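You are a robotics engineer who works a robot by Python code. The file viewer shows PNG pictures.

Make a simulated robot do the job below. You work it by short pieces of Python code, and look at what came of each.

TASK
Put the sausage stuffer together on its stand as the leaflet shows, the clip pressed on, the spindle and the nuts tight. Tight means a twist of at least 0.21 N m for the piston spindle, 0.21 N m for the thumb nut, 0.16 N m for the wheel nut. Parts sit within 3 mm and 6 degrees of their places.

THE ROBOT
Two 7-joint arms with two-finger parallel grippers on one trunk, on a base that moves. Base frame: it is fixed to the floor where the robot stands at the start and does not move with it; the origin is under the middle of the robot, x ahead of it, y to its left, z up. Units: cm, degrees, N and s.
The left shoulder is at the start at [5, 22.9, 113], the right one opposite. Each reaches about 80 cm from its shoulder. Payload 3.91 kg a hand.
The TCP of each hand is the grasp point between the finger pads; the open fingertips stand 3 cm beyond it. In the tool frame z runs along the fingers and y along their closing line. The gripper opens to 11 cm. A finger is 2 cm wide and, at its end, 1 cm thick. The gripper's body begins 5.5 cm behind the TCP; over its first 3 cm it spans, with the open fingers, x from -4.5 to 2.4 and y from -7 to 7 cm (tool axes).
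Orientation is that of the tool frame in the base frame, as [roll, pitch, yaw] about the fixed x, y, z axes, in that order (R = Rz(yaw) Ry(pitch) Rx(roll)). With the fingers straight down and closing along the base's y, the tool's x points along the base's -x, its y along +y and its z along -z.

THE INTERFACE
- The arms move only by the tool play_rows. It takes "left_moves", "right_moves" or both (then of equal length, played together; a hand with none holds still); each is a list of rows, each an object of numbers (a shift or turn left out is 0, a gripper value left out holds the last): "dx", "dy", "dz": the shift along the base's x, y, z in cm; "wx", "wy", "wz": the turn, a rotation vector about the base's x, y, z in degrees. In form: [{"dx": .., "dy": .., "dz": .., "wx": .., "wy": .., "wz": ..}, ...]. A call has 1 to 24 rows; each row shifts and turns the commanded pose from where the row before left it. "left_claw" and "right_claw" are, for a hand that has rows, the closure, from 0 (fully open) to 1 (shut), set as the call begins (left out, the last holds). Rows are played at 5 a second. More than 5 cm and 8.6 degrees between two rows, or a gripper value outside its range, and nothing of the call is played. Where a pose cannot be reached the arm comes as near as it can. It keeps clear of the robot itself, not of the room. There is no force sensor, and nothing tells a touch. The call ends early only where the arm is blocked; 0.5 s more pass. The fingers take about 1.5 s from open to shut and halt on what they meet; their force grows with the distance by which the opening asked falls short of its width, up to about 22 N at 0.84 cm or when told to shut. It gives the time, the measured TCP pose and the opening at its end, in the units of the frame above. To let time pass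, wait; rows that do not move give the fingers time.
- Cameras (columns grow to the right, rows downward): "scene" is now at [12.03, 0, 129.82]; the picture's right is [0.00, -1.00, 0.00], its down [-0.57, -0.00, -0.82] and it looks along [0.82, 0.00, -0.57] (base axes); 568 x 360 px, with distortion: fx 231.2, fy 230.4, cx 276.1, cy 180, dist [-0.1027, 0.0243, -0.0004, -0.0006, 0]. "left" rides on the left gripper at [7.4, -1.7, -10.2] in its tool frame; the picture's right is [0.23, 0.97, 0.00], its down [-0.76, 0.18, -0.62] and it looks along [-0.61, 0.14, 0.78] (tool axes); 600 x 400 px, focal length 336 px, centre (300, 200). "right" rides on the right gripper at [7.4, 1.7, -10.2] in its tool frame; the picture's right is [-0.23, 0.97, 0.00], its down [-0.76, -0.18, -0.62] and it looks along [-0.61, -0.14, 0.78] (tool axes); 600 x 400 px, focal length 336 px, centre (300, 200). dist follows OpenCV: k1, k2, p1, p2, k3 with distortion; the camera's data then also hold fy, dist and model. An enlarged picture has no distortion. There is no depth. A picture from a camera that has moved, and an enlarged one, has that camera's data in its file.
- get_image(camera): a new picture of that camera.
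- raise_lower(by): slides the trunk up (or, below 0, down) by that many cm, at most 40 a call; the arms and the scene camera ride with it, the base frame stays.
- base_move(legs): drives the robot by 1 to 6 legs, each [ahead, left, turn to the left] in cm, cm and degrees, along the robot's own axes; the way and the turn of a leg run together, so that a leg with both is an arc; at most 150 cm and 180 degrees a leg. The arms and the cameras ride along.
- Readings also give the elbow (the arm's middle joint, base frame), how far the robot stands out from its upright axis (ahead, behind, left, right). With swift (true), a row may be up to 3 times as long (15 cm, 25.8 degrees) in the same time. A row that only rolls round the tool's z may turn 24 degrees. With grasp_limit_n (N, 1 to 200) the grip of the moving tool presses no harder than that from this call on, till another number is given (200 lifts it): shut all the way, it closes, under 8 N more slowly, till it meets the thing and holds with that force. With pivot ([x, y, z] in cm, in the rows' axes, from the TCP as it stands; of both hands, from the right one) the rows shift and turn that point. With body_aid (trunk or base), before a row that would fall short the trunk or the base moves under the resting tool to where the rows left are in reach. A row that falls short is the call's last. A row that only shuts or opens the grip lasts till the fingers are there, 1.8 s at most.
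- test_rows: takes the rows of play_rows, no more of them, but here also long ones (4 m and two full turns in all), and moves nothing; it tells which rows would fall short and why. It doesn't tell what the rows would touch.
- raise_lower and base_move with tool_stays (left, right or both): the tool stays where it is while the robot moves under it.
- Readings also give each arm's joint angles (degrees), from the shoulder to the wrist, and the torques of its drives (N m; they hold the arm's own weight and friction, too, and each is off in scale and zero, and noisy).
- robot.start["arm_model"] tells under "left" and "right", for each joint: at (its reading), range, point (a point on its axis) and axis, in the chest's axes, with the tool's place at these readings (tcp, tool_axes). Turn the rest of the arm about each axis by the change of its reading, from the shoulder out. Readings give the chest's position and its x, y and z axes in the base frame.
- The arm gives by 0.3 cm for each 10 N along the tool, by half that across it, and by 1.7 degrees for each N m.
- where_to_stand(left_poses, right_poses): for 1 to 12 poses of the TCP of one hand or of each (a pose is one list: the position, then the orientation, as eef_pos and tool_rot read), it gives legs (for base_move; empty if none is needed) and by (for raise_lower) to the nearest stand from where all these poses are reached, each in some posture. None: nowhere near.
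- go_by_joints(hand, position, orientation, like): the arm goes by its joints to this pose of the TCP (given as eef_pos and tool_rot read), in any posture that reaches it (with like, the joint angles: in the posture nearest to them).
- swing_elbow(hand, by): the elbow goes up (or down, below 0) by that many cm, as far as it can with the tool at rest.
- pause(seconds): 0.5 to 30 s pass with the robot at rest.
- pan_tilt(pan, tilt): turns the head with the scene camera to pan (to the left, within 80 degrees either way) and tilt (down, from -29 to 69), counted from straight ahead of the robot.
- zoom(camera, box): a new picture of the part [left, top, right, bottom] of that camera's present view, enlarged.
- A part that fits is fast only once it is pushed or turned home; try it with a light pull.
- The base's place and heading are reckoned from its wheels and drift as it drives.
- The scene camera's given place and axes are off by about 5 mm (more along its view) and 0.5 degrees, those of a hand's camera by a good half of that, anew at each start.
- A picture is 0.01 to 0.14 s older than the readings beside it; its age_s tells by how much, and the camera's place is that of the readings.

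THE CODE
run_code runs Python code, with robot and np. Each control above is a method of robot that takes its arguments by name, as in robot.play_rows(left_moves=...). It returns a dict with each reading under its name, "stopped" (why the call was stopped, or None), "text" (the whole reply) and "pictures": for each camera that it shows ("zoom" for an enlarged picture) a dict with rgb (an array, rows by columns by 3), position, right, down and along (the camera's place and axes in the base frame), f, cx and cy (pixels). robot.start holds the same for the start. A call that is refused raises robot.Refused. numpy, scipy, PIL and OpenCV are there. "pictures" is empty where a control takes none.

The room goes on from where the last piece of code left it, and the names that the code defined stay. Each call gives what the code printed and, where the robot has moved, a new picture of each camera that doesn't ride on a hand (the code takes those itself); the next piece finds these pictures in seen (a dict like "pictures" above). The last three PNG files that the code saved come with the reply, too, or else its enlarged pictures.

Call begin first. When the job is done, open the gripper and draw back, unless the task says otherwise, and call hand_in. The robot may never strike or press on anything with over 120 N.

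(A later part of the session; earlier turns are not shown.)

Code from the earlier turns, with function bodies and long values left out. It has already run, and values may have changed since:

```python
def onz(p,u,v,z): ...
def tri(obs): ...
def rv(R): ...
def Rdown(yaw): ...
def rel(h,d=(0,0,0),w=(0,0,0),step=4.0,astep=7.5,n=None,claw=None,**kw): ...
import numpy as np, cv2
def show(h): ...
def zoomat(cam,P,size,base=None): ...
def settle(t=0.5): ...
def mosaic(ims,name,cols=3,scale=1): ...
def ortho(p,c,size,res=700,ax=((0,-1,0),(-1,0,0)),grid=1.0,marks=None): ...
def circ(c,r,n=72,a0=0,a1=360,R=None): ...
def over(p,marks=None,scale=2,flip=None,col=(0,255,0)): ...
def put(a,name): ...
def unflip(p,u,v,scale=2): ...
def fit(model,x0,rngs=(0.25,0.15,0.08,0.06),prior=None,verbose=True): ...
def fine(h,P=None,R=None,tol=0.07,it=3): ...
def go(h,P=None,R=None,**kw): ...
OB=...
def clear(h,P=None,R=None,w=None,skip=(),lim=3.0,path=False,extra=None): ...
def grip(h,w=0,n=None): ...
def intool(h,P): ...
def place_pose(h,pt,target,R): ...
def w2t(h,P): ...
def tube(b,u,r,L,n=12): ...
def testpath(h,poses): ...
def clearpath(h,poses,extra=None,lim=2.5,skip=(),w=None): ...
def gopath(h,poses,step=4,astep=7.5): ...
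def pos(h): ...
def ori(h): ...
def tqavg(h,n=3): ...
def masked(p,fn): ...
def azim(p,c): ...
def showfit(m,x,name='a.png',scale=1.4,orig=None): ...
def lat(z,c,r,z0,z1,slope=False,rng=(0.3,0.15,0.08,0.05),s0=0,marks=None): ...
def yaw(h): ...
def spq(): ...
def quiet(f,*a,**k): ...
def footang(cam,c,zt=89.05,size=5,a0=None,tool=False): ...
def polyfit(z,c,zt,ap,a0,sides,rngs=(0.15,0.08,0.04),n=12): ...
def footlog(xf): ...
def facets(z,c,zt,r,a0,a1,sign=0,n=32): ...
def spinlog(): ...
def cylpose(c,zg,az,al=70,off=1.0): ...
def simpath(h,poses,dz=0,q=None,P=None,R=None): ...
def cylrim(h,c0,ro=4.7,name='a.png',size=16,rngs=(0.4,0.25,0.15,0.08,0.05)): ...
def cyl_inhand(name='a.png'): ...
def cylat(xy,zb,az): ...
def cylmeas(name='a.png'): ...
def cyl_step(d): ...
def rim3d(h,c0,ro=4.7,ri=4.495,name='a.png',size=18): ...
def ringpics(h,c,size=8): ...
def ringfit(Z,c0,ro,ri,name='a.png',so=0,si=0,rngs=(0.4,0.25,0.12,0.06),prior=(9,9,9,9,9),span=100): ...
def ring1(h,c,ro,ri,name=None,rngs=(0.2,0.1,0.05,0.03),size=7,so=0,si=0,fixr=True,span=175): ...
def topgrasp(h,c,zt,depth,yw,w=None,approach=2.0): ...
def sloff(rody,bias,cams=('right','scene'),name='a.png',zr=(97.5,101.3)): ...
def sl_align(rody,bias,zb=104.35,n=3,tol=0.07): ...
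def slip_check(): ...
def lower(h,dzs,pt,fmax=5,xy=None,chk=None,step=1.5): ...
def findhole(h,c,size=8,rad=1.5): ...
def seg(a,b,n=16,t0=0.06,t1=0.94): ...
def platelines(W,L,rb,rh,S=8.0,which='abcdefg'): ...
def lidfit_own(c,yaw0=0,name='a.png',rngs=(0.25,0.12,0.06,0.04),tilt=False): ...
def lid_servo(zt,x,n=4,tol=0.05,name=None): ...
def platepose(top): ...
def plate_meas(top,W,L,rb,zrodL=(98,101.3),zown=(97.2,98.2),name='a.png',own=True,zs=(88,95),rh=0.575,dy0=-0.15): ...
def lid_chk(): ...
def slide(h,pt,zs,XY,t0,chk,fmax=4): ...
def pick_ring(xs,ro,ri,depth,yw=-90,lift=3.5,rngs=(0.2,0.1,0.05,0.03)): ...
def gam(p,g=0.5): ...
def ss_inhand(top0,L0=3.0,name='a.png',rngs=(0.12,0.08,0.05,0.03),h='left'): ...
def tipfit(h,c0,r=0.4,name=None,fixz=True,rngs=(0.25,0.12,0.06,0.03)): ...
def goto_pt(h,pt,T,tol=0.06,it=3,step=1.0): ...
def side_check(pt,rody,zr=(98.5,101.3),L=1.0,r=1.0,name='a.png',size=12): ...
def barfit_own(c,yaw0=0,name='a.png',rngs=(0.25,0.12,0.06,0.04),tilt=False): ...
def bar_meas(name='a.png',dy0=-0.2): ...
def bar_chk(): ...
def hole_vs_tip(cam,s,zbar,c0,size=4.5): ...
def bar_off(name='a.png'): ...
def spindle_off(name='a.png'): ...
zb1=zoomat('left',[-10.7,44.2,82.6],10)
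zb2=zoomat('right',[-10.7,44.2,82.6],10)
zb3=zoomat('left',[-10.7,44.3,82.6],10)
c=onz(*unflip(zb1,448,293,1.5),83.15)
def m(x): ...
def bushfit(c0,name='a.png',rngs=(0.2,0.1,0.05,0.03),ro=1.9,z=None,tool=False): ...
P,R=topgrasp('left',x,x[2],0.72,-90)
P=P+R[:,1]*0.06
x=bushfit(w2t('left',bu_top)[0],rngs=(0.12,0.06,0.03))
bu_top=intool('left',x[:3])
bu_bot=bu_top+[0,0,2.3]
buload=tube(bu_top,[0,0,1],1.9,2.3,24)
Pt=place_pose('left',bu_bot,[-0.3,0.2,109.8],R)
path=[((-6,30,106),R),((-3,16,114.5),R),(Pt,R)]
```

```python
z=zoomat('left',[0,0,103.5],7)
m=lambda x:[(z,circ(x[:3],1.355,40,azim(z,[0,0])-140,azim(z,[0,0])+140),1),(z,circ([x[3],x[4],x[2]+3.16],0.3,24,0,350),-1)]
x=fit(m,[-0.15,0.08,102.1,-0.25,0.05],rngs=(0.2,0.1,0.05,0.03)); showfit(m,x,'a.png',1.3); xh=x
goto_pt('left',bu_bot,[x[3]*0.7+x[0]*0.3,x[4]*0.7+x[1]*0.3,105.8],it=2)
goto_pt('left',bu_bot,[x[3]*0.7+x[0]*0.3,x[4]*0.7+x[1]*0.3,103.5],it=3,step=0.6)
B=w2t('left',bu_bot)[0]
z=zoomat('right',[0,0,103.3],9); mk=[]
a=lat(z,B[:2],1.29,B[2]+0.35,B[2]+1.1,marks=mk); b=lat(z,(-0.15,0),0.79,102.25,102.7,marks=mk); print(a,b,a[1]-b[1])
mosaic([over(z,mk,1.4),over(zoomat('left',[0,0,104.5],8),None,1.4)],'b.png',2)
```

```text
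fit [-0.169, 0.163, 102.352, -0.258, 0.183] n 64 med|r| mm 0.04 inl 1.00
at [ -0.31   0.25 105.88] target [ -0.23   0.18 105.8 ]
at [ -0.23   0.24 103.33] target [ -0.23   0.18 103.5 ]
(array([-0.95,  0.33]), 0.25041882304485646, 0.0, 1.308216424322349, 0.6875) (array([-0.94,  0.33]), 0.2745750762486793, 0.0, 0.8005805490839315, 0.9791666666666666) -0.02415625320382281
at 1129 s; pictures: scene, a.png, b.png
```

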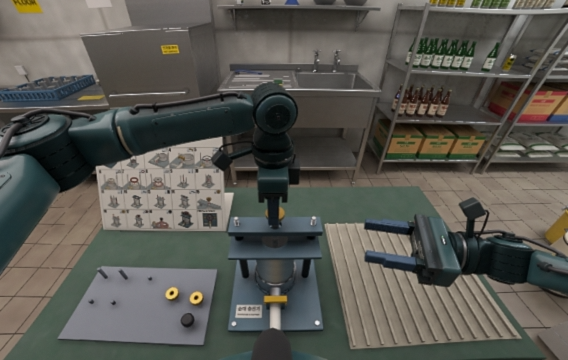

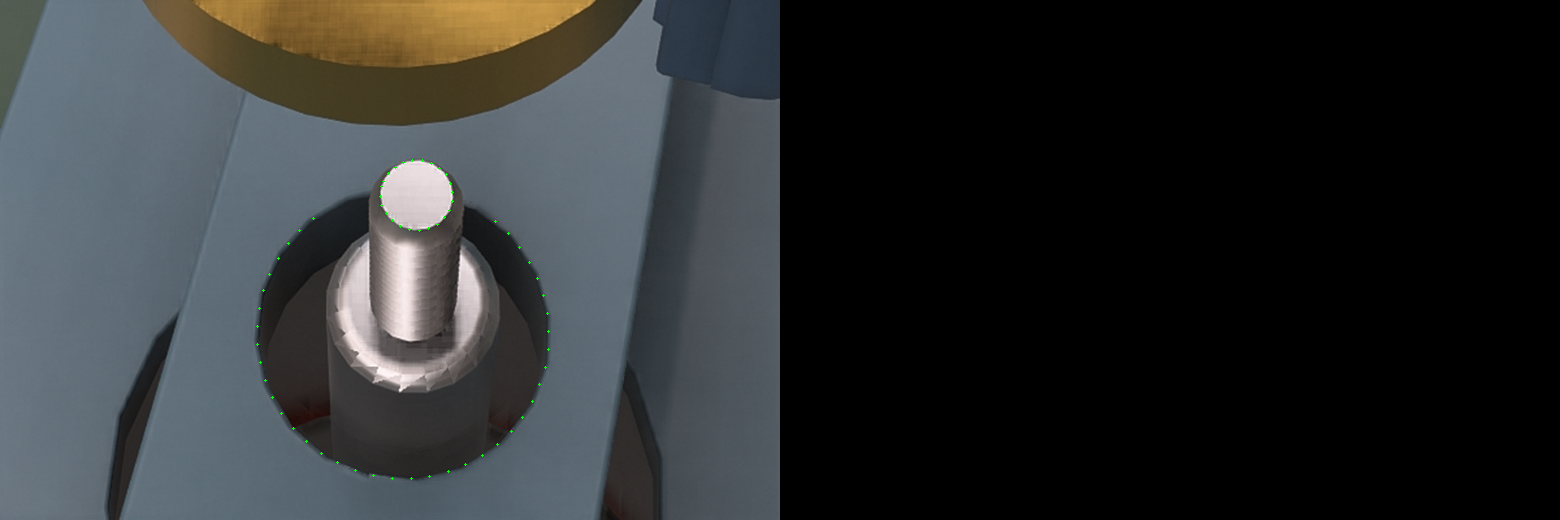

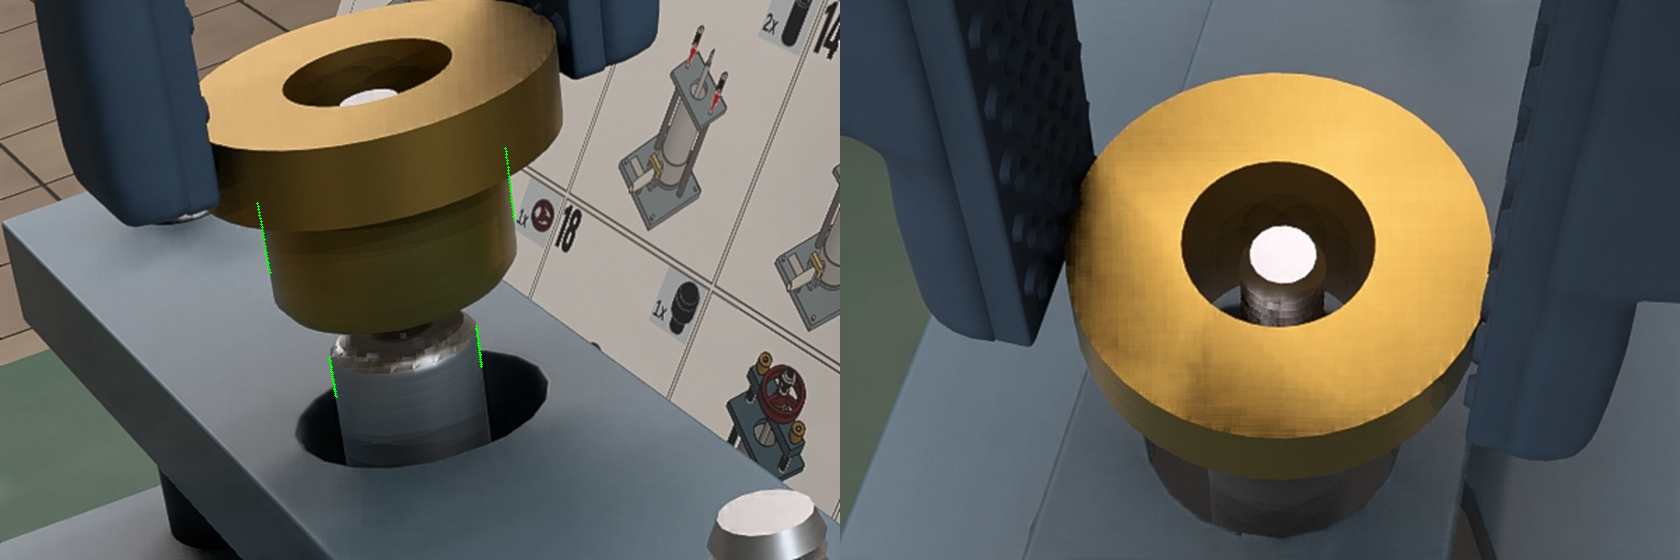

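```python
t0l=tqavg('left')
ok=slide('left',bu_bot,[103.0,102.7],np.array([-0.23,0.18]),t0l,lambda:'',fmax=2.5)
if ok: ok=slide('left',bu_bot,[102.45,102.2,101.95,101.6,101.2],np.array([-0.17,0.16]),t0l,lambda:'',fmax=3)
mosaic([over(zoomat('right',[0,0,103.3],9),None,1.4),over(zoomat('left',[0,0,103.5],8),None,1.4)],'b.png',2)
```

```text
[ -0.16   0.16 103.16] [ 0.07  0.28 -0.11 -0.08 -0.   -0.01] 
[ -0.31   0.28 102.6 ] [ 0.24  0.1  -0.06 -0.02  0.05  0.  ] 
[ -0.21   0.18 102.4 ] [ 0.83  0.73 -0.49 -0.17 -0.08  0.01] 
[ -0.13   0.11 102.38] [ 1.29 -0.26 -0.65 -0.12 -0.08 -0.01] 
[ -0.12   0.2  102.01] [ 0.08  0.25  0.07 -0.07 -0.1  -0.01] 
[ -0.27   0.09 101.48] [ 0.61 -2.51 -0.1   0.08 -0.12  0.  ] 
[ -0.06   0.08 101.29] [ 1.27 -0.03 -0.6  -0.14 -0.17  0.  ]
at 1138 s; pictures: scene, b.png
```

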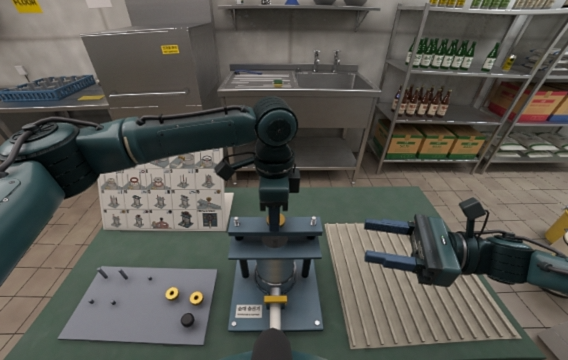

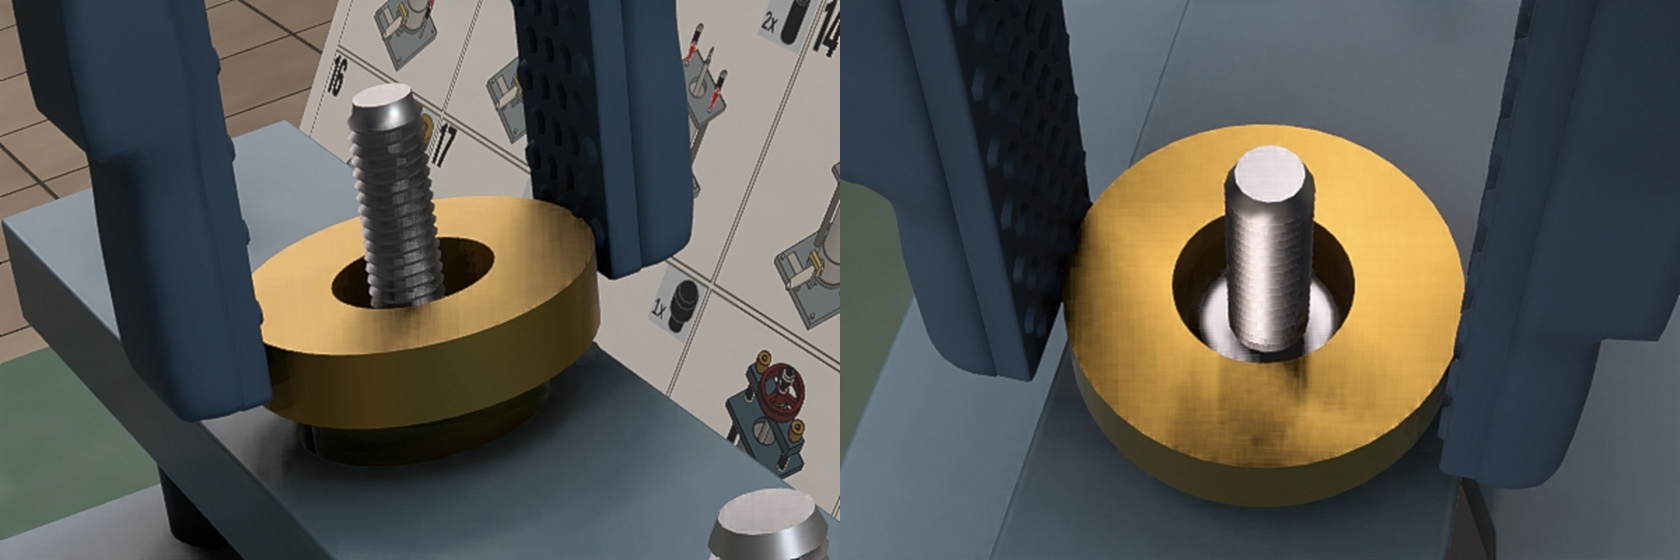

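```python
ok=slide('left',bu_bot,[100.95,100.75,100.6,100.45,100.3],np.array([-0.17,0.16]),t0l,lambda:'',fmax=3.5)
grip('left',5.4); rel('left',[0,0,6],step=1.5); settle()
OB['bushin']=('cyl',0,0,1.9,102,102.95)
mosaic([over(zoomat('right',[0,0,103],9),None,1.4),over(zoomat('left',[0,0,103.5],8),None,1.4)],'b.png',2)
R=Rdown(-90); path=[((-3,14,110),R),((-6,25,100),R),((-6.1,27.5,91),R)]
print(clearpath('left',path),testpath('left',path)); gopath('left',path)
zn1=zoomat('left',[-6.1,26.2,82.3],8); zn2=zoomat('right',[-6.5,23,82],14)
mosaic([over(zn1,None,1.4),over(zn2,None,1.4)],'a.png',2)
```

```text
[ -0.15   0.21 100.85] [ 0.07  0.37  0.37 -0.07 -0.13 -0.02] 
[ -0.11   0.22 100.74] [-0.22  0.2  -0.27 -0.15 -0.09 -0.01] 
[ -0.27   0.14 100.68] [-1.25  0.34 -0.53 -0.03 -0.03 -0.01] 
[ -0.26   0.12 100.64] [-0.2  -2.65 -5.33  0.02 -0.09  0.  ] 
{} every row is in reach
at 1148 s; pictures: scene, b.png, a.png
```

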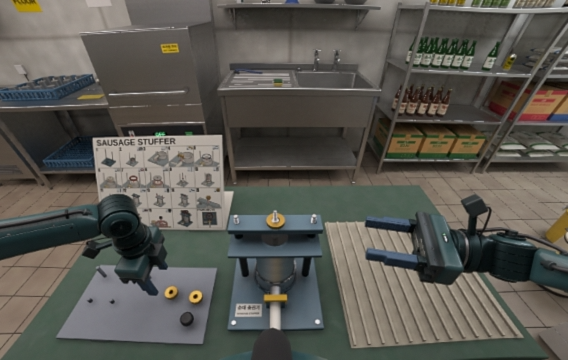

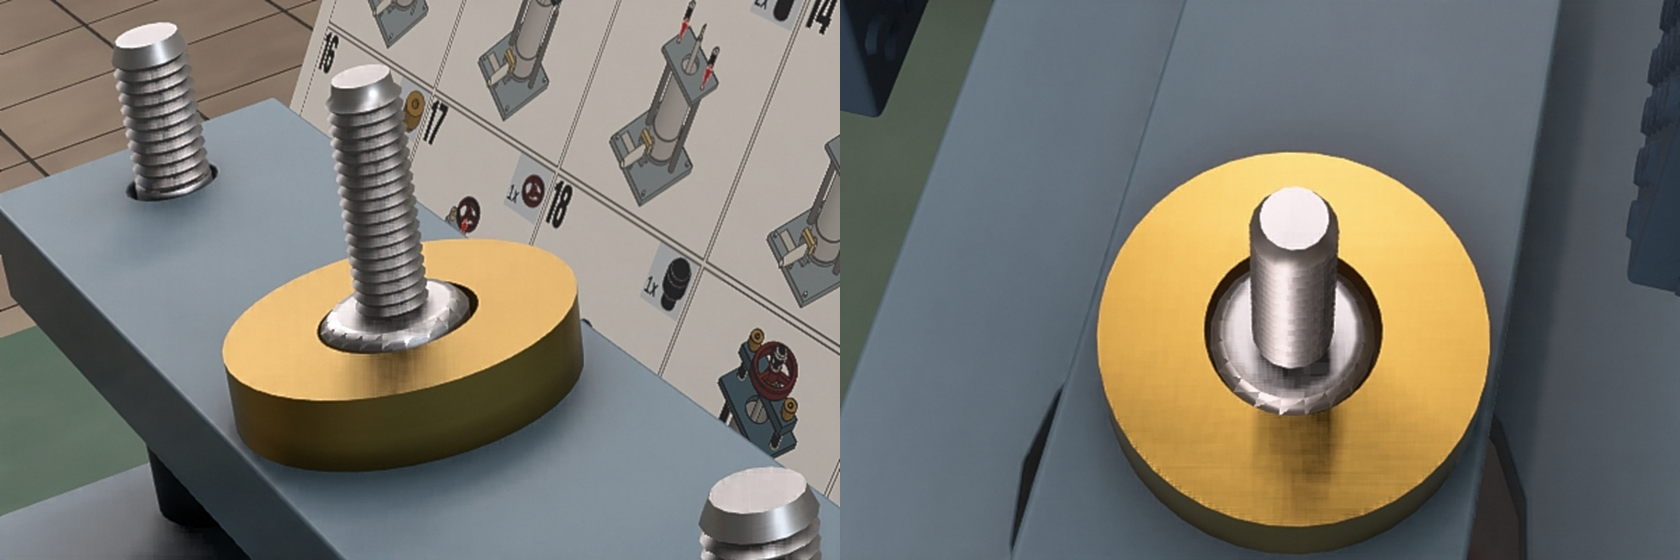

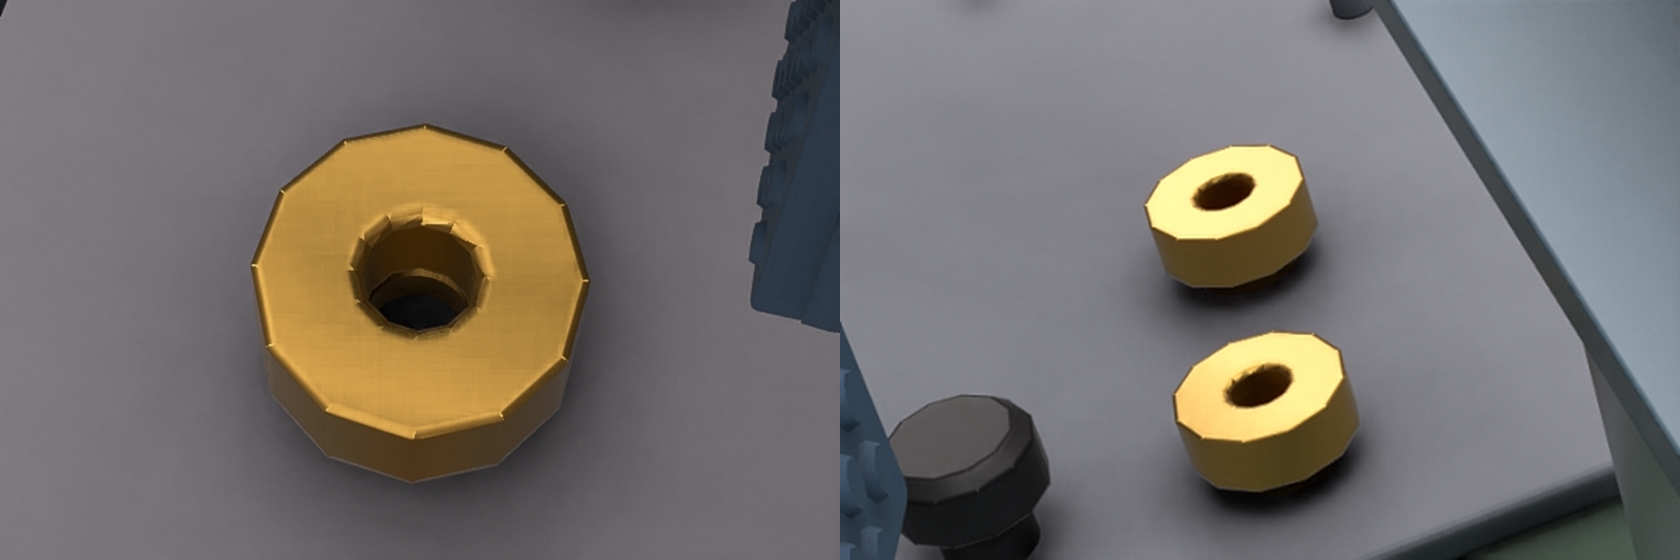

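```python
def polysides(c,ap,a0,sides,n=12,f=0.7,R=None,m=8):
    out=[]
    for k in sides:
        a=np.radians(a0+360/n*k); u=np.array([np.cos(a),np.sin(a),0]); v=np.array([-u[1],u[0],0])
        P=u*ap+np.linspace(-f,f,m)[:,None]*v*ap*np.tan(np.pi/n)
        out.append((P if R is None else P@R.T)+np.array(c))
    return out
def sides_facing(a0,az,lo,hi): return [k for k in range(12) if lo<=abs((a0+30*k-az+180)%360-180)<=hi]
def nut_model(z,x,ap,far=(100,180),near=(0,50)):
    a=azim(z,x[:2])
    return [(z,s) for s in polysides(x[:3]-[0,0,0.06],ap,x[3],sides_facing(NA[0],a,*far))]+[(z,s) for s in polysides(x[:3]-[0,0,x[4]],ap,x[3],sides_facing(NA[0],a,*near))]
NA=[0]
o=ortho(zn1,[-6.15,26.2,82.6],4.4,700,grid=0.5); put(o,'a.png')
```

```text
at 1148 s; pictures: a.png
```

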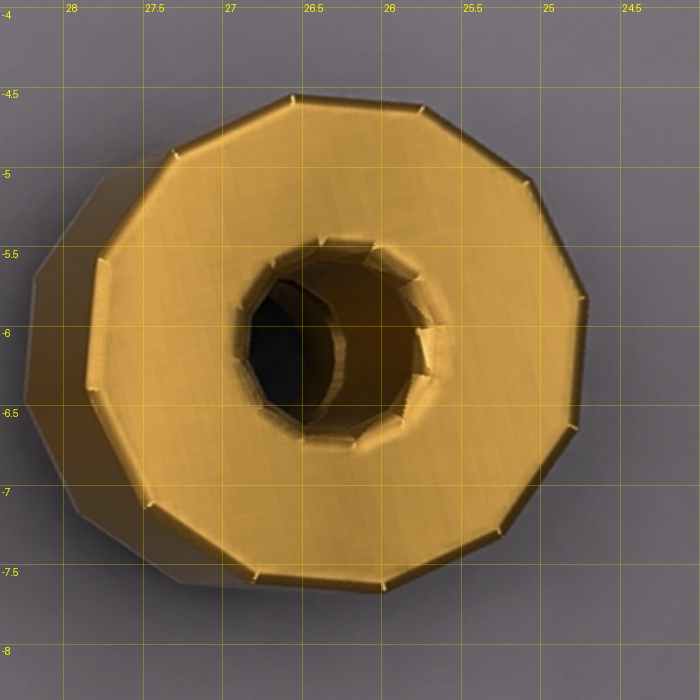

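```python
YEL=lambda r,g,b:((r-b)/(r+b+10)-0.02)/0.25
def nutfit(h,c0,a0,ap=1.55,name='a.png',rngs=(0.2,0.1,0.05,0.03),H=1.15,far=(95,180),z=None):
    z=z or zoomat(h,np.array(c0)-[0,0,0.4],7); g=gam(z,0.6); a=azim(z,c0[:2])
    fs=sides_facing(a0,a,*far); ns=sides_facing(a0,a,0,46)
    m=lambda x:[(g,s) for s in polysides(x[:3]-[0,0,0.05],ap,x[3],fs)]+[(g,s) for s in polysides(x[:3]-[0,0,x[4]],ap,x[3],ns)]+[(g,s) for s in polysides(x[:3]-[0,0,0.03],ap-0.02,x[3],ns)]
    x=fit(m,np.r_[c0,a0,H],rngs=rngs,prior=[9,9,1,99,0.3])
    if name: showfit(m,x,name,1.4)
    return x
x=nutfit('left',[-6.11,26.28,82.6],-4.8,z=zn1,rngs=(0.12,0.06,0.03),name='b.png')
yw=x[3]-90
P,R=topgrasp('left',x,x[2],1.1,yw); P=P+R[:,1]*0.06; print(clear('left',P,R,4.8,skip=('nut1',)))
grip('left',4.8); go('left',P+[0,0,2],R); fine('left',P+[0,0,2],R,it=1)
x=nutfit('left',x[:3],x[3]); print(intool('left',x[:3]))
```

```text
fit [-6.063, 26.034, 82.101, -4.65, 1.247] n 109 med|r| mm 0.06 inl 1.00
{'fingers-table': 0.95, 'fingers-tray': 0.15}
fit [-6.05, 26.125, 82.324, -4.869, 1.169] n 93 med|r| mm 0.03 inl 1.00
[ 0.13 -0.03  3.68]
at 1152 s; pictures: scene, b.png, a.png
```

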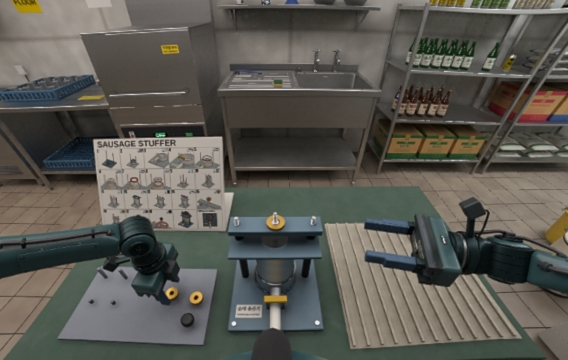

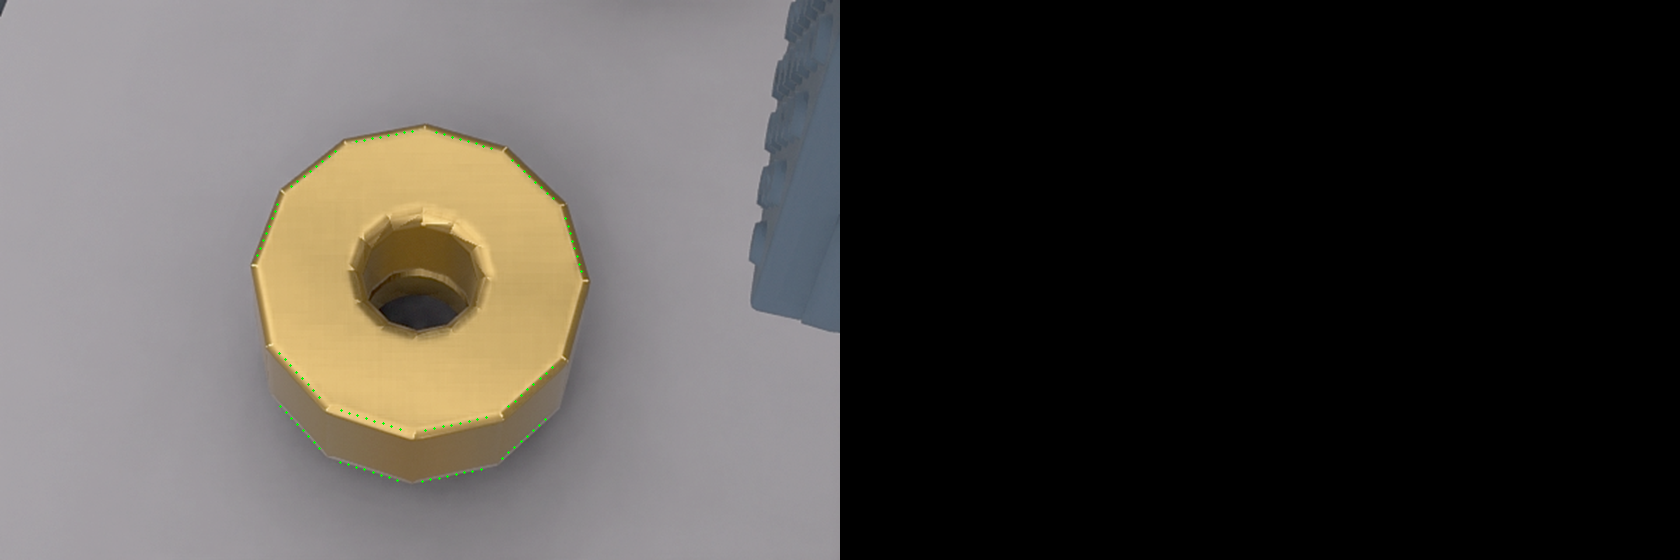

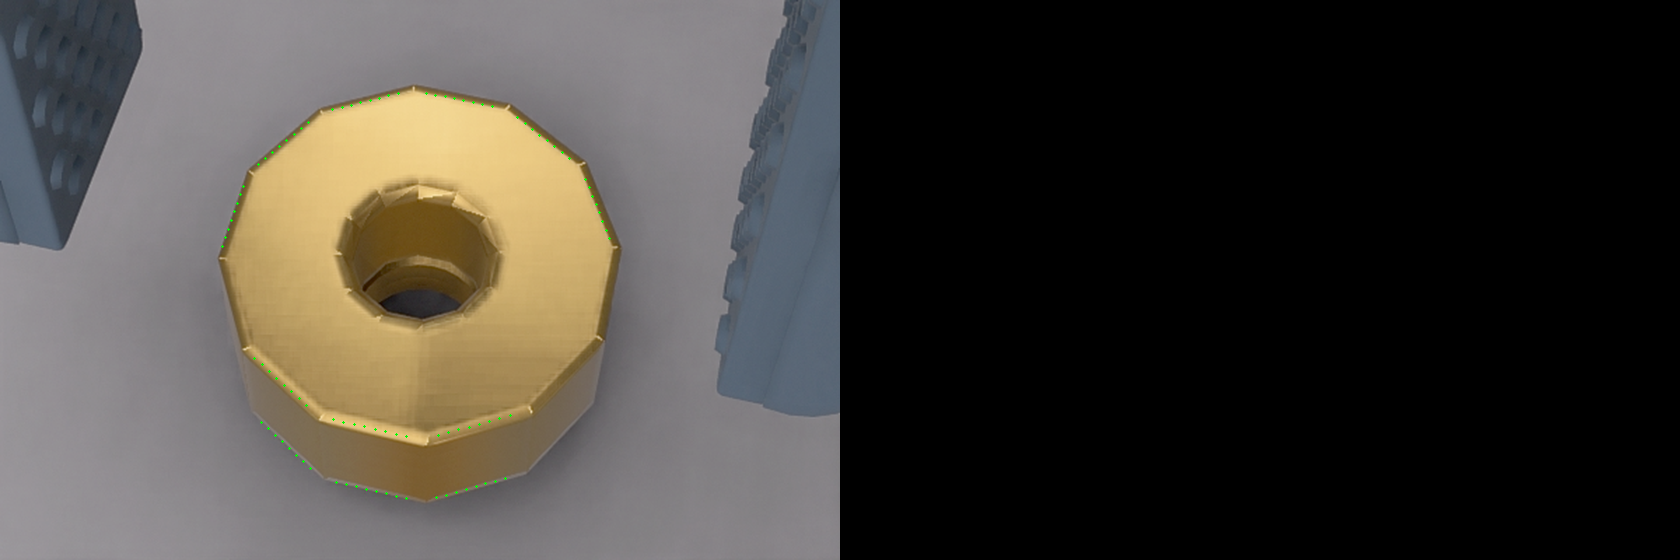

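```python
def nutfit(h,c0,a0,ap=1.545,name='a.png',rngs=(0.2,0.1,0.05,0.03),H=1.14,far=(100,180),near=(0,46),z=None,fixz=False):
    z=z or zoomat(h,np.array(c0)-[0,0,0.4],7); g=masked(z,lambda r,g,b:((r-b)/(r+b+10)-0.0)/0.3); a=azim(z,c0[:2])
    fs=sides_facing(a0,a,*far); ns=sides_facing(a0,a,*near)
    m=lambda x:[(g,s,-1) for s in polysides(x[:3]-[0,0,0.06],ap,x[3],fs)]+[(g,s,-1) for s in polysides(x[:3]-[0,0,x[4]],ap,x[3],ns)]
    x=fit(m,np.r_[c0,a0,H],rngs=rngs,prior=[9,9,0.002 if fixz else 1,99,0.05])
    if name: mosaic([over(z,[k[1] for k in m(x)],1.4),over(g,None,1.4)],name,2)
    return x
x=nutfit('left',[-6.1,26.26,82.58],-4.8); print(intool('left',x[:3]))
```

```text
fit [-6.096, 26.247, 82.617, -4.733, 1.14] n 77 med|r| mm 0.01 inl 1.00
[ 0.25 -0.08  3.39]
at 1152 s; pictures: a.png
```

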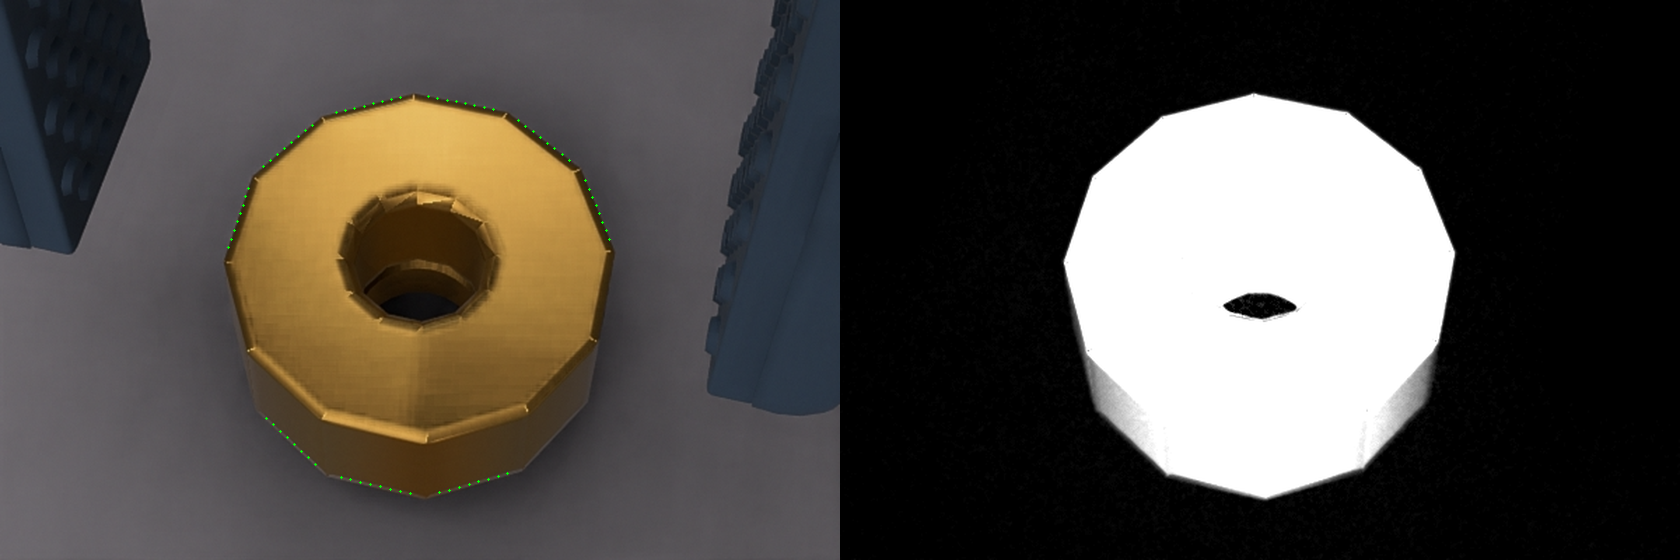

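```python
def centre_on(h,fitf,x,target,n=5,tol=0.05,tolz=0.12):
    for i in range(n):
        e=intool(h,x[:3])-np.array(target)
        if abs(e[0])<tol and abs(e[1])<0.12 and abs(e[2])<tolz: break
        rel(h,ori(h)@e*[0.9,0.9,1],step=0.8); settle(); x=fitf(x)
    print('in tool',intool(h,x[:3])); return x
nf=lambda x:quiet(nutfit,'left',x[:3],x[3],name=None)
x=centre_on('left',nf,x,[0,0,1.8])
print('yaw err',x[3]-90-yaw('left'))
print(grip('left',0,10),grip('left',0,200))
x=nutfit('left',x[:3],x[3],name=None,far=(120,180),rngs=(0.12,0.06,0.03)); nt_top=intool('left',x[:3]); print(nt_top,x[3]-90-yaw('left'))
rel('left',[0,0,2.5],step=1); rel('left',[0,0,4]); settle()
x=nutfit('left',w2t('left',nt_top)[0],yaw('left')+90,far=(120,180),rngs=(0.12,0.06,0.03)); nt_top=intool('left',x[:3]); print(nt_top)
```

```text
in tool [-0.03 -0.02  1.83]
yaw err -0.14883838618003153
3.05 3.05
fit [-6.151, 26.296, 82.656, -4.712, 1.155] n 61 med|r| mm 0.02 inl 1.00
[-0.06 -0.    1.93] -0.11142526763907767
fit [-5.977, 26.212, 89.15, -4.44, 1.138] n 49 med|r| mm 0.01 inl 1.00
[-0.06 -0.    1.93]
at 1162 s; pictures: scene, a.png
```

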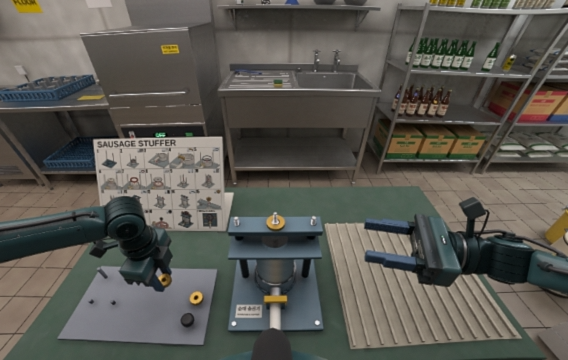

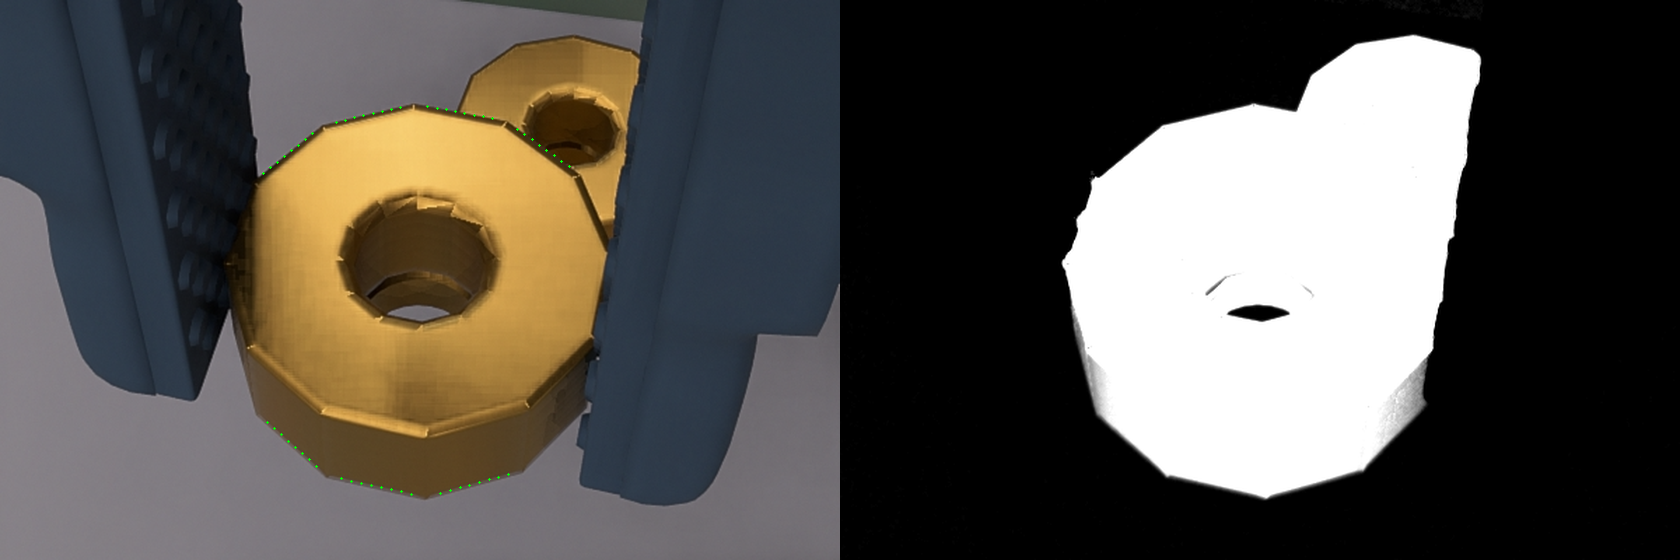

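```python
nt_bot=nt_top+[0,0,1.8]; OB.pop('nut1'); ntload=tube(nt_top,[0,0,1],1.6,1.8,16)
path=[((-6,22,103),Rdown(-90)),((-4,14,112),Rdown(-60)),((0,-7.85,112),Rdown(0))]
print(clearpath('left',path,extra=ntload),testpath('left',path)); gopath('left',path)
rel('left',[0,0,0],[0,0,80],astep=16); settle(); fine('left',(-0.05,-7.85,111.8),Rdown(80),it=2); show('left')
tp=tipfit('left',[-0.05,-7.85,103.78],name='b.png',rngs=(0.35,0.2,0.1,0.05,0.03)); tp2=tipfit('left',tp[:3],fixz=False,rngs=(0.05,0.03))
```

```text
{} every row is in reach
left P [  0.02  -7.86 111.92] rot(vs down) [ 0.17  0.05 80.06] w 3.05 j [101.8  -0.2 -90.3  76.3 101.7 -92.6 156.9] tq [14.59  1.05  5.57 -1.11  0.03  0.1   0.05] elbow [ -8.6   20.66 129.22] chest [-44.07   0.16 122.78]
fit [-0.027, -8.13, 103.78, 0.401] n 34 med|r| mm 0.01 inl 1.00
fit [-0.026, -8.145, 103.816, 0.4] n 34 med|r| mm 0.02 inl 1.00
at 1170 s; pictures: scene, b.png
```

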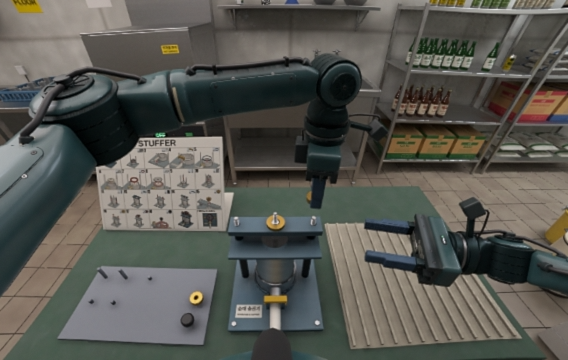

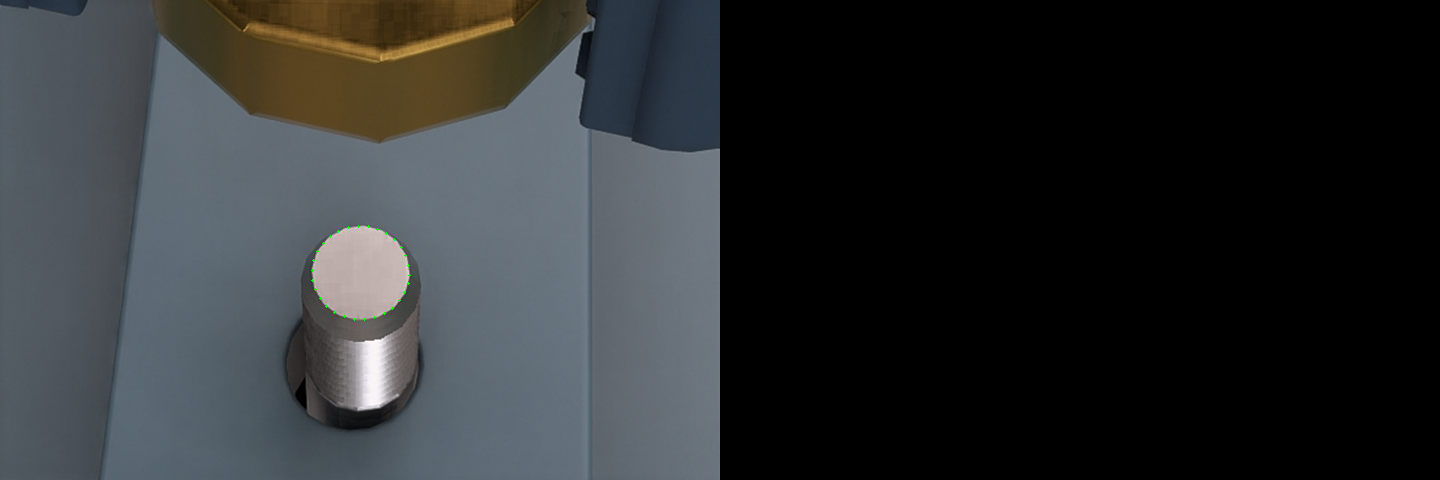

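```python
CY=[]
def rec():
    t=quiet(tipfit,'left',[-0.04,-8.0,103.78],rngs=(0.35,0.2,0.1,0.05,0.03)); CY.append((yaw('left'),t[:2].copy(),pos('left'),ori('left'))); print('yaw %.0f'%yaw('left'),t,pos('left'),rv(ori('left')@Rdown(yaw('left')).T))
rec()
for k in range(4):
    rel('left',[0,0,0],[0,0,-75],astep=15); settle(); rec()
A=np.vstack([np.hstack([np.eye(2),c[3][:2,:2]]) for c in CY]); b=np.concatenate([c[1] for c in CY]); s=np.linalg.lstsq(A,b,rcond=None)[0]; print(s,(A@s-b).round(2))
show('left')
```

```text
yaw 80 [ -0.03  -8.13 103.78   0.4 ] [  0.02  -7.86 111.92] [0.09 0.14 0.  ]
yaw 5 [ -0.    -8.07 103.78   0.4 ] [  0.12  -7.91 111.87] [ 0.04 -0.11  0.  ]
yaw -70 [ -0.06  -7.9  103.78   0.4 ] [ -0.03  -7.74 111.91] [-0.24 -0.18  0.  ]
yaw -145 [  0.04  -7.88 103.78   0.4 ] [ -0.11  -7.72 111.88] [-0.39  0.01  0.  ]
yaw 140 [  0.18  -8.11 103.78   0.5 ] [ -0.14  -7.74 111.87] [-0.07  0.06  0.  ]
[ 0.02 -8.01  0.11 -0.04] [ 0.07 -0.   -0.09  0.01  0.01 -0.02  0.05 -0.04 -0.05  0.06]
left P [ -0.14  -7.74 111.87] rot(vs down) [  0.05   0.12 140.25] w 3.05 j [  94.8   -0.5  -80.9   76.8   92.7  -99.8 -141.8] tq [15.1  -0.38  5.61 -0.17  0.    0.09  0.07] elbow [ -8.19  20.63 125.59] chest [-44.11   0.16 122.64]
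at 1178 s; pictures: scene, 3671_zoom.png, 3675_zoom.png, 3679_zoom.png
```

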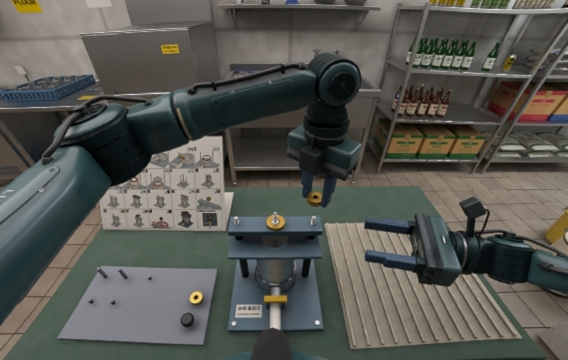

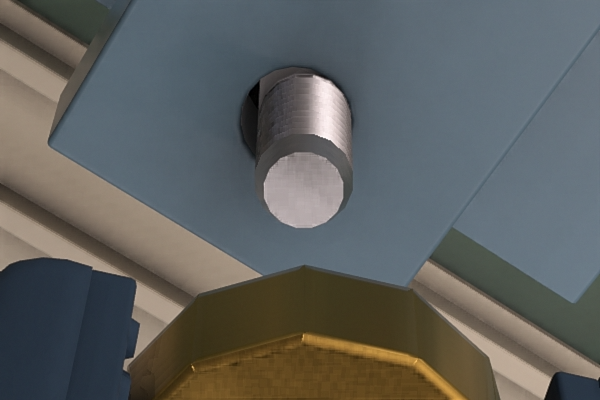

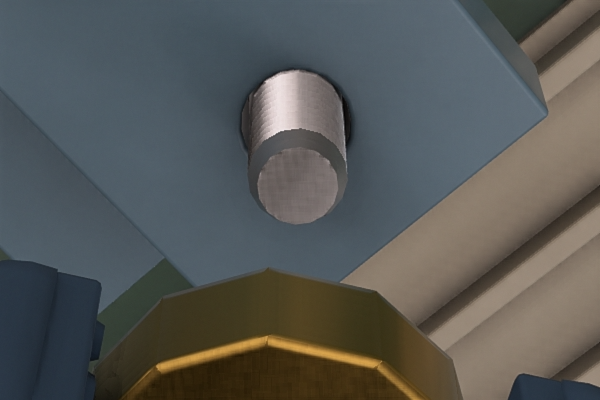

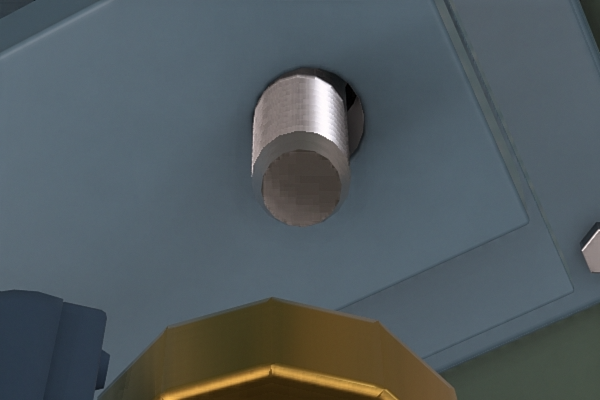

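```python
rel('left',[0,0,0],[0,0,300],astep=20); settle(); fine('left',None,Rdown(80),it=1)
tp=tipfit('left',[-0.03,-8.12,103.78],rngs=(0.2,0.1,0.05,0.03))
goto_pt('left',nt_bot,[tp[0],tp[1]+0.02,104.2],it=3)
B=w2t('left',nt_bot)[0]; z=zoomat('right',[0,-8,104],8); mk=[]
b=lat(z,(0,-8),0.48,102.3,103.3,marks=mk); print(b)
mosaic([over(z,mk+[circ([B[0],B[1],B[2]],1.0,24)],1.5),over(zoomat('scene',[0,-8,104],10),None,1.5)],'a.png',2)
```

```text
fit [-0.063, -8.071, 103.78, 0.399] n 34 med|r| mm 0.01 inl 1.00
at [ -0.06  -8.05 104.25] target [ -0.06  -8.05 104.2 ]
(array([-0.89,  0.45]), -3.4561427617266123, 0.0, 0.45499663238788557, 0.7916666666666666)
at 1184 s; pictures: scene, a.png
```

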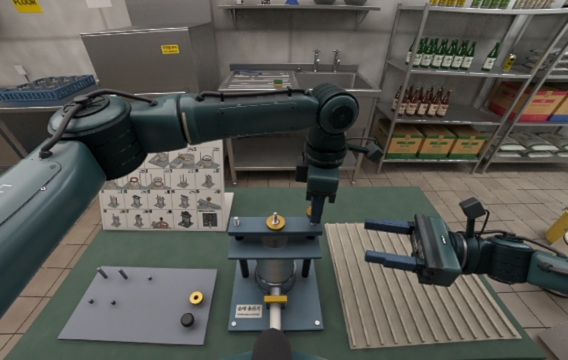

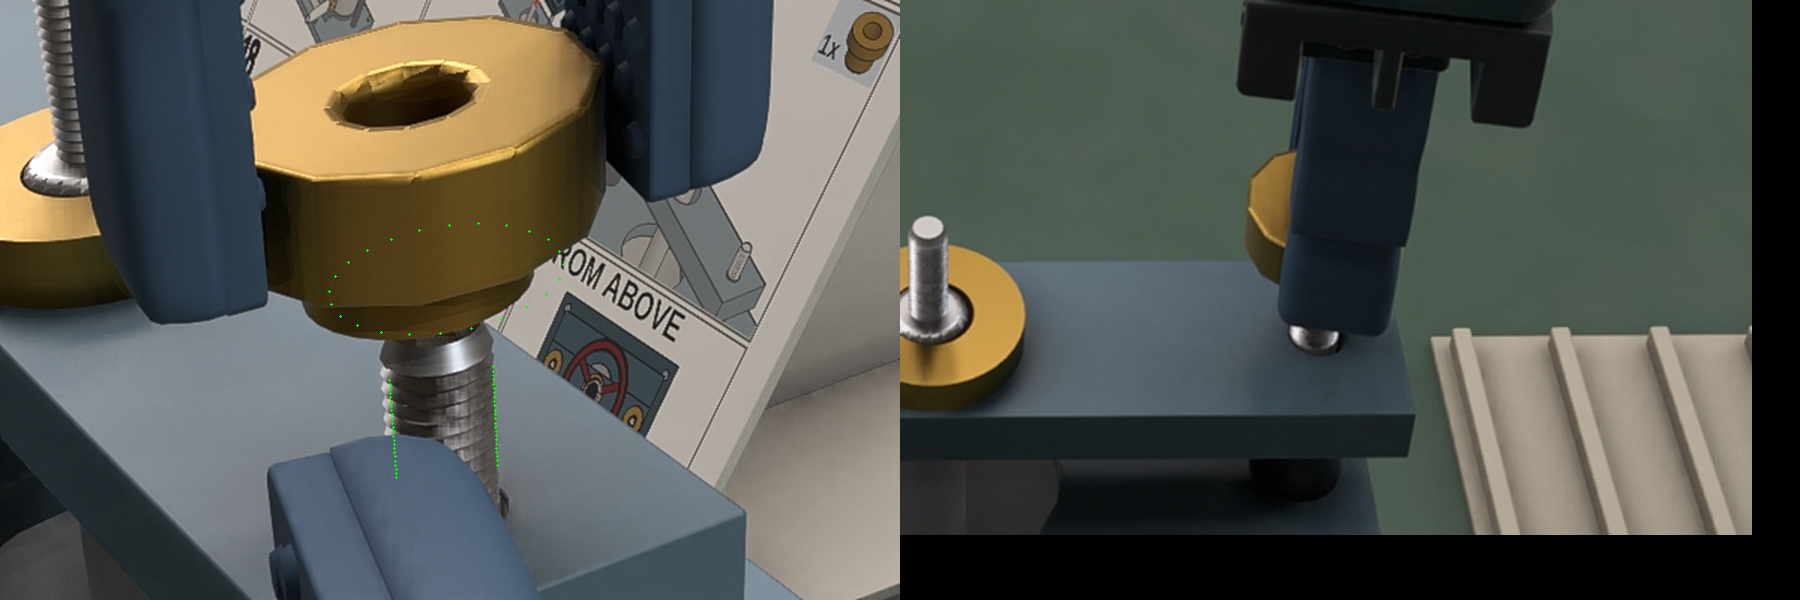

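```python
grip('right',11)
def nut_side(rody,name='a.png',rc=1.0,zrod=(102.3,103.2),size=8):
    B=w2t('left',nt_bot)[0]; z=zoomat('right',[0,rody,103.8],size); mk=[]; g=masked(z,lambda r,g,b:((r-b)/(r+b+10)-0.1)/0.3)
    b=lat(z,(-0.08,rody+0.1),0.47,zrod[0],zrod[1],marks=mk,rng=(0.2,0.1,0.05)); a=azim(z,[0,rody])
    m=lambda x:[(g,circ([x[0],x[1],B[2]+0.05+x[2]],rc,30,a-80,a+80),-1)]
    c=fit(m,[B[0]-0.2,B[1]+0.12,0],rngs=(0.25,0.12,0.06),prior=[9,9,0.05],verbose=False); mk+=[k[1] for k in m(c)]
    d=b[0]@c[:2]-b[1]; print('side: t',b[0],'d %.3f'%d,'rod r %.2f q %.2f'%b[3:],c)
    put(over(z,mk,1.5),name); return b[0]*d
e=nut_side(-8,'b.png')
rel('left',[-e[0],-e[1],-0.1]); settle(); e=nut_side(-8); print(w2t('left',nt_bot)[0])
```

```text
side: t [-0.9   0.44] d 0.148 rod r 0.46 q 1.00 [ 0.09 -7.17 -0.51]
side: t [-0.9   0.44] d 0.012 rod r 0.46 q 1.00 [ 0.19 -7.33 -0.44]
[  0.07  -8.15 104.09]
at 1186 s; pictures: scene, b.png, a.png
```

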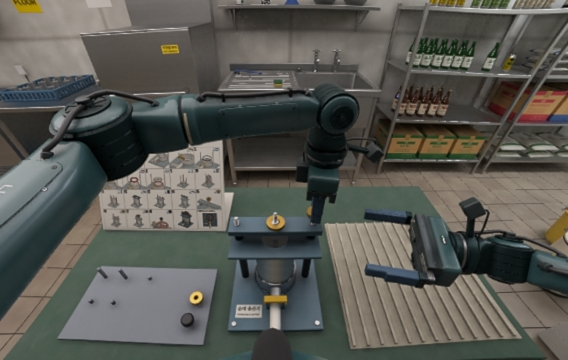

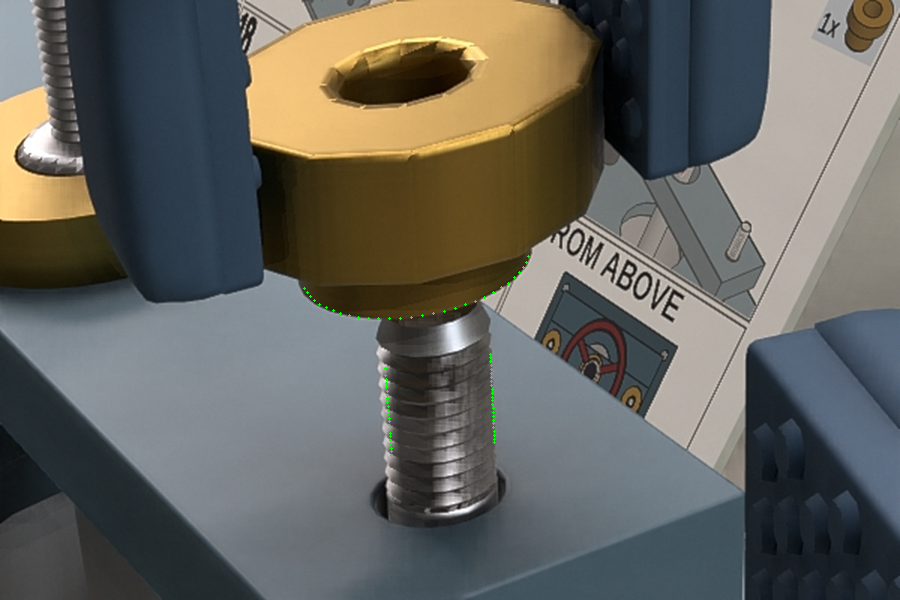

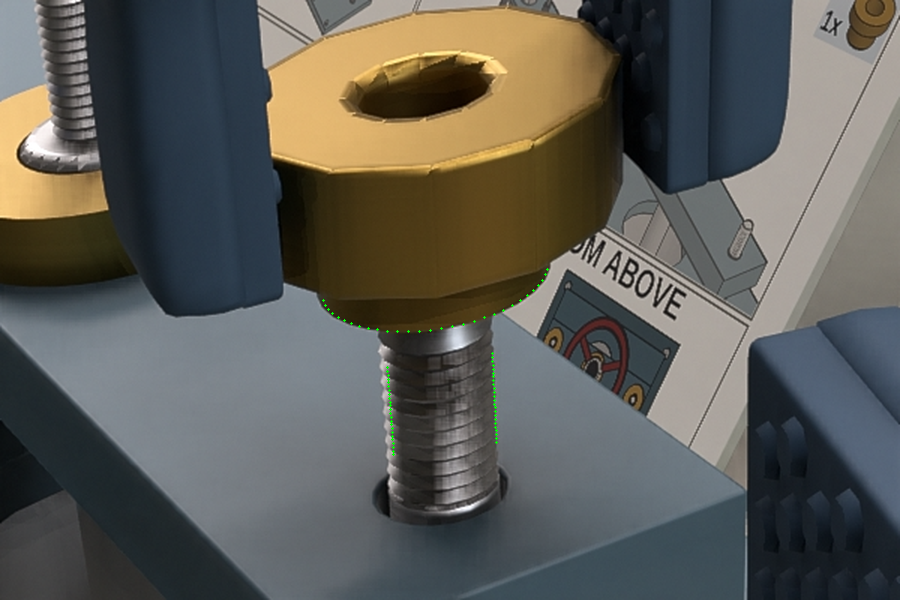

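```python
t0l=tqavg('left')
def nut_chk():
    x=quiet(nutfit,'left',w2t('left',nt_top)[0],yaw('left')+90,far=(120,180),rngs=(0.1,0.05,0.03),name=None); return intool('left',x[:3]).round(2),round(x[3]-90-yaw('left'),1)
ok=slide('left',nt_bot,[103.85,103.65,103.48,103.33,103.18,103.0],np.array([0.03,-8.1]),t0l,nut_chk,fmax=2.5)
e=nut_side(-8,zrod=(102.2,102.8))
```

```text
[  0.1   -8.08 103.98] [-0.2  -0.97  0.35  0.19 -0.05 -0.  ] (array([-0.09, -0.  ,  1.95]), np.float64(-0.3))
[  0.01  -8.12 103.59] [ 0.46  0.03 -0.01  0.07 -0.05 -0.  ] (array([-0.09,  0.  ,  1.95]), np.float64(-0.4))
[  0.03  -8.2  103.44] [ 1.92  1.06 -0.72 -0.05 -0.06 -0.  ] (array([-0.09,  0.  ,  1.95]), np.float64(-0.3))
[  0.02  -8.17 103.4 ] [ 2.35  1.7  -1.26  0.04 -0.13 -0.  ] (array([-0.09,  0.  ,  1.95]), np.float64(-0.3))
[ -0.01  -8.17 103.29] [ 1.01  3.21 -1.16  0.07 -0.14 -0.  ] (array([-0.09, -0.  ,  1.95]), np.float64(-0.3))
[  0.01  -8.18 102.98] [ 1.9   4.19 -2.02  0.06 -0.15 -0.  ] (array([-0.08,  0.  ,  1.95]), np.float64(-0.4))
side: t [-0.9   0.44] d 0.012 rod r 0.47 q 0.46 [ 0.16 -7.39 -0.43]
at 1193 s; pictures: scene, a.png
```

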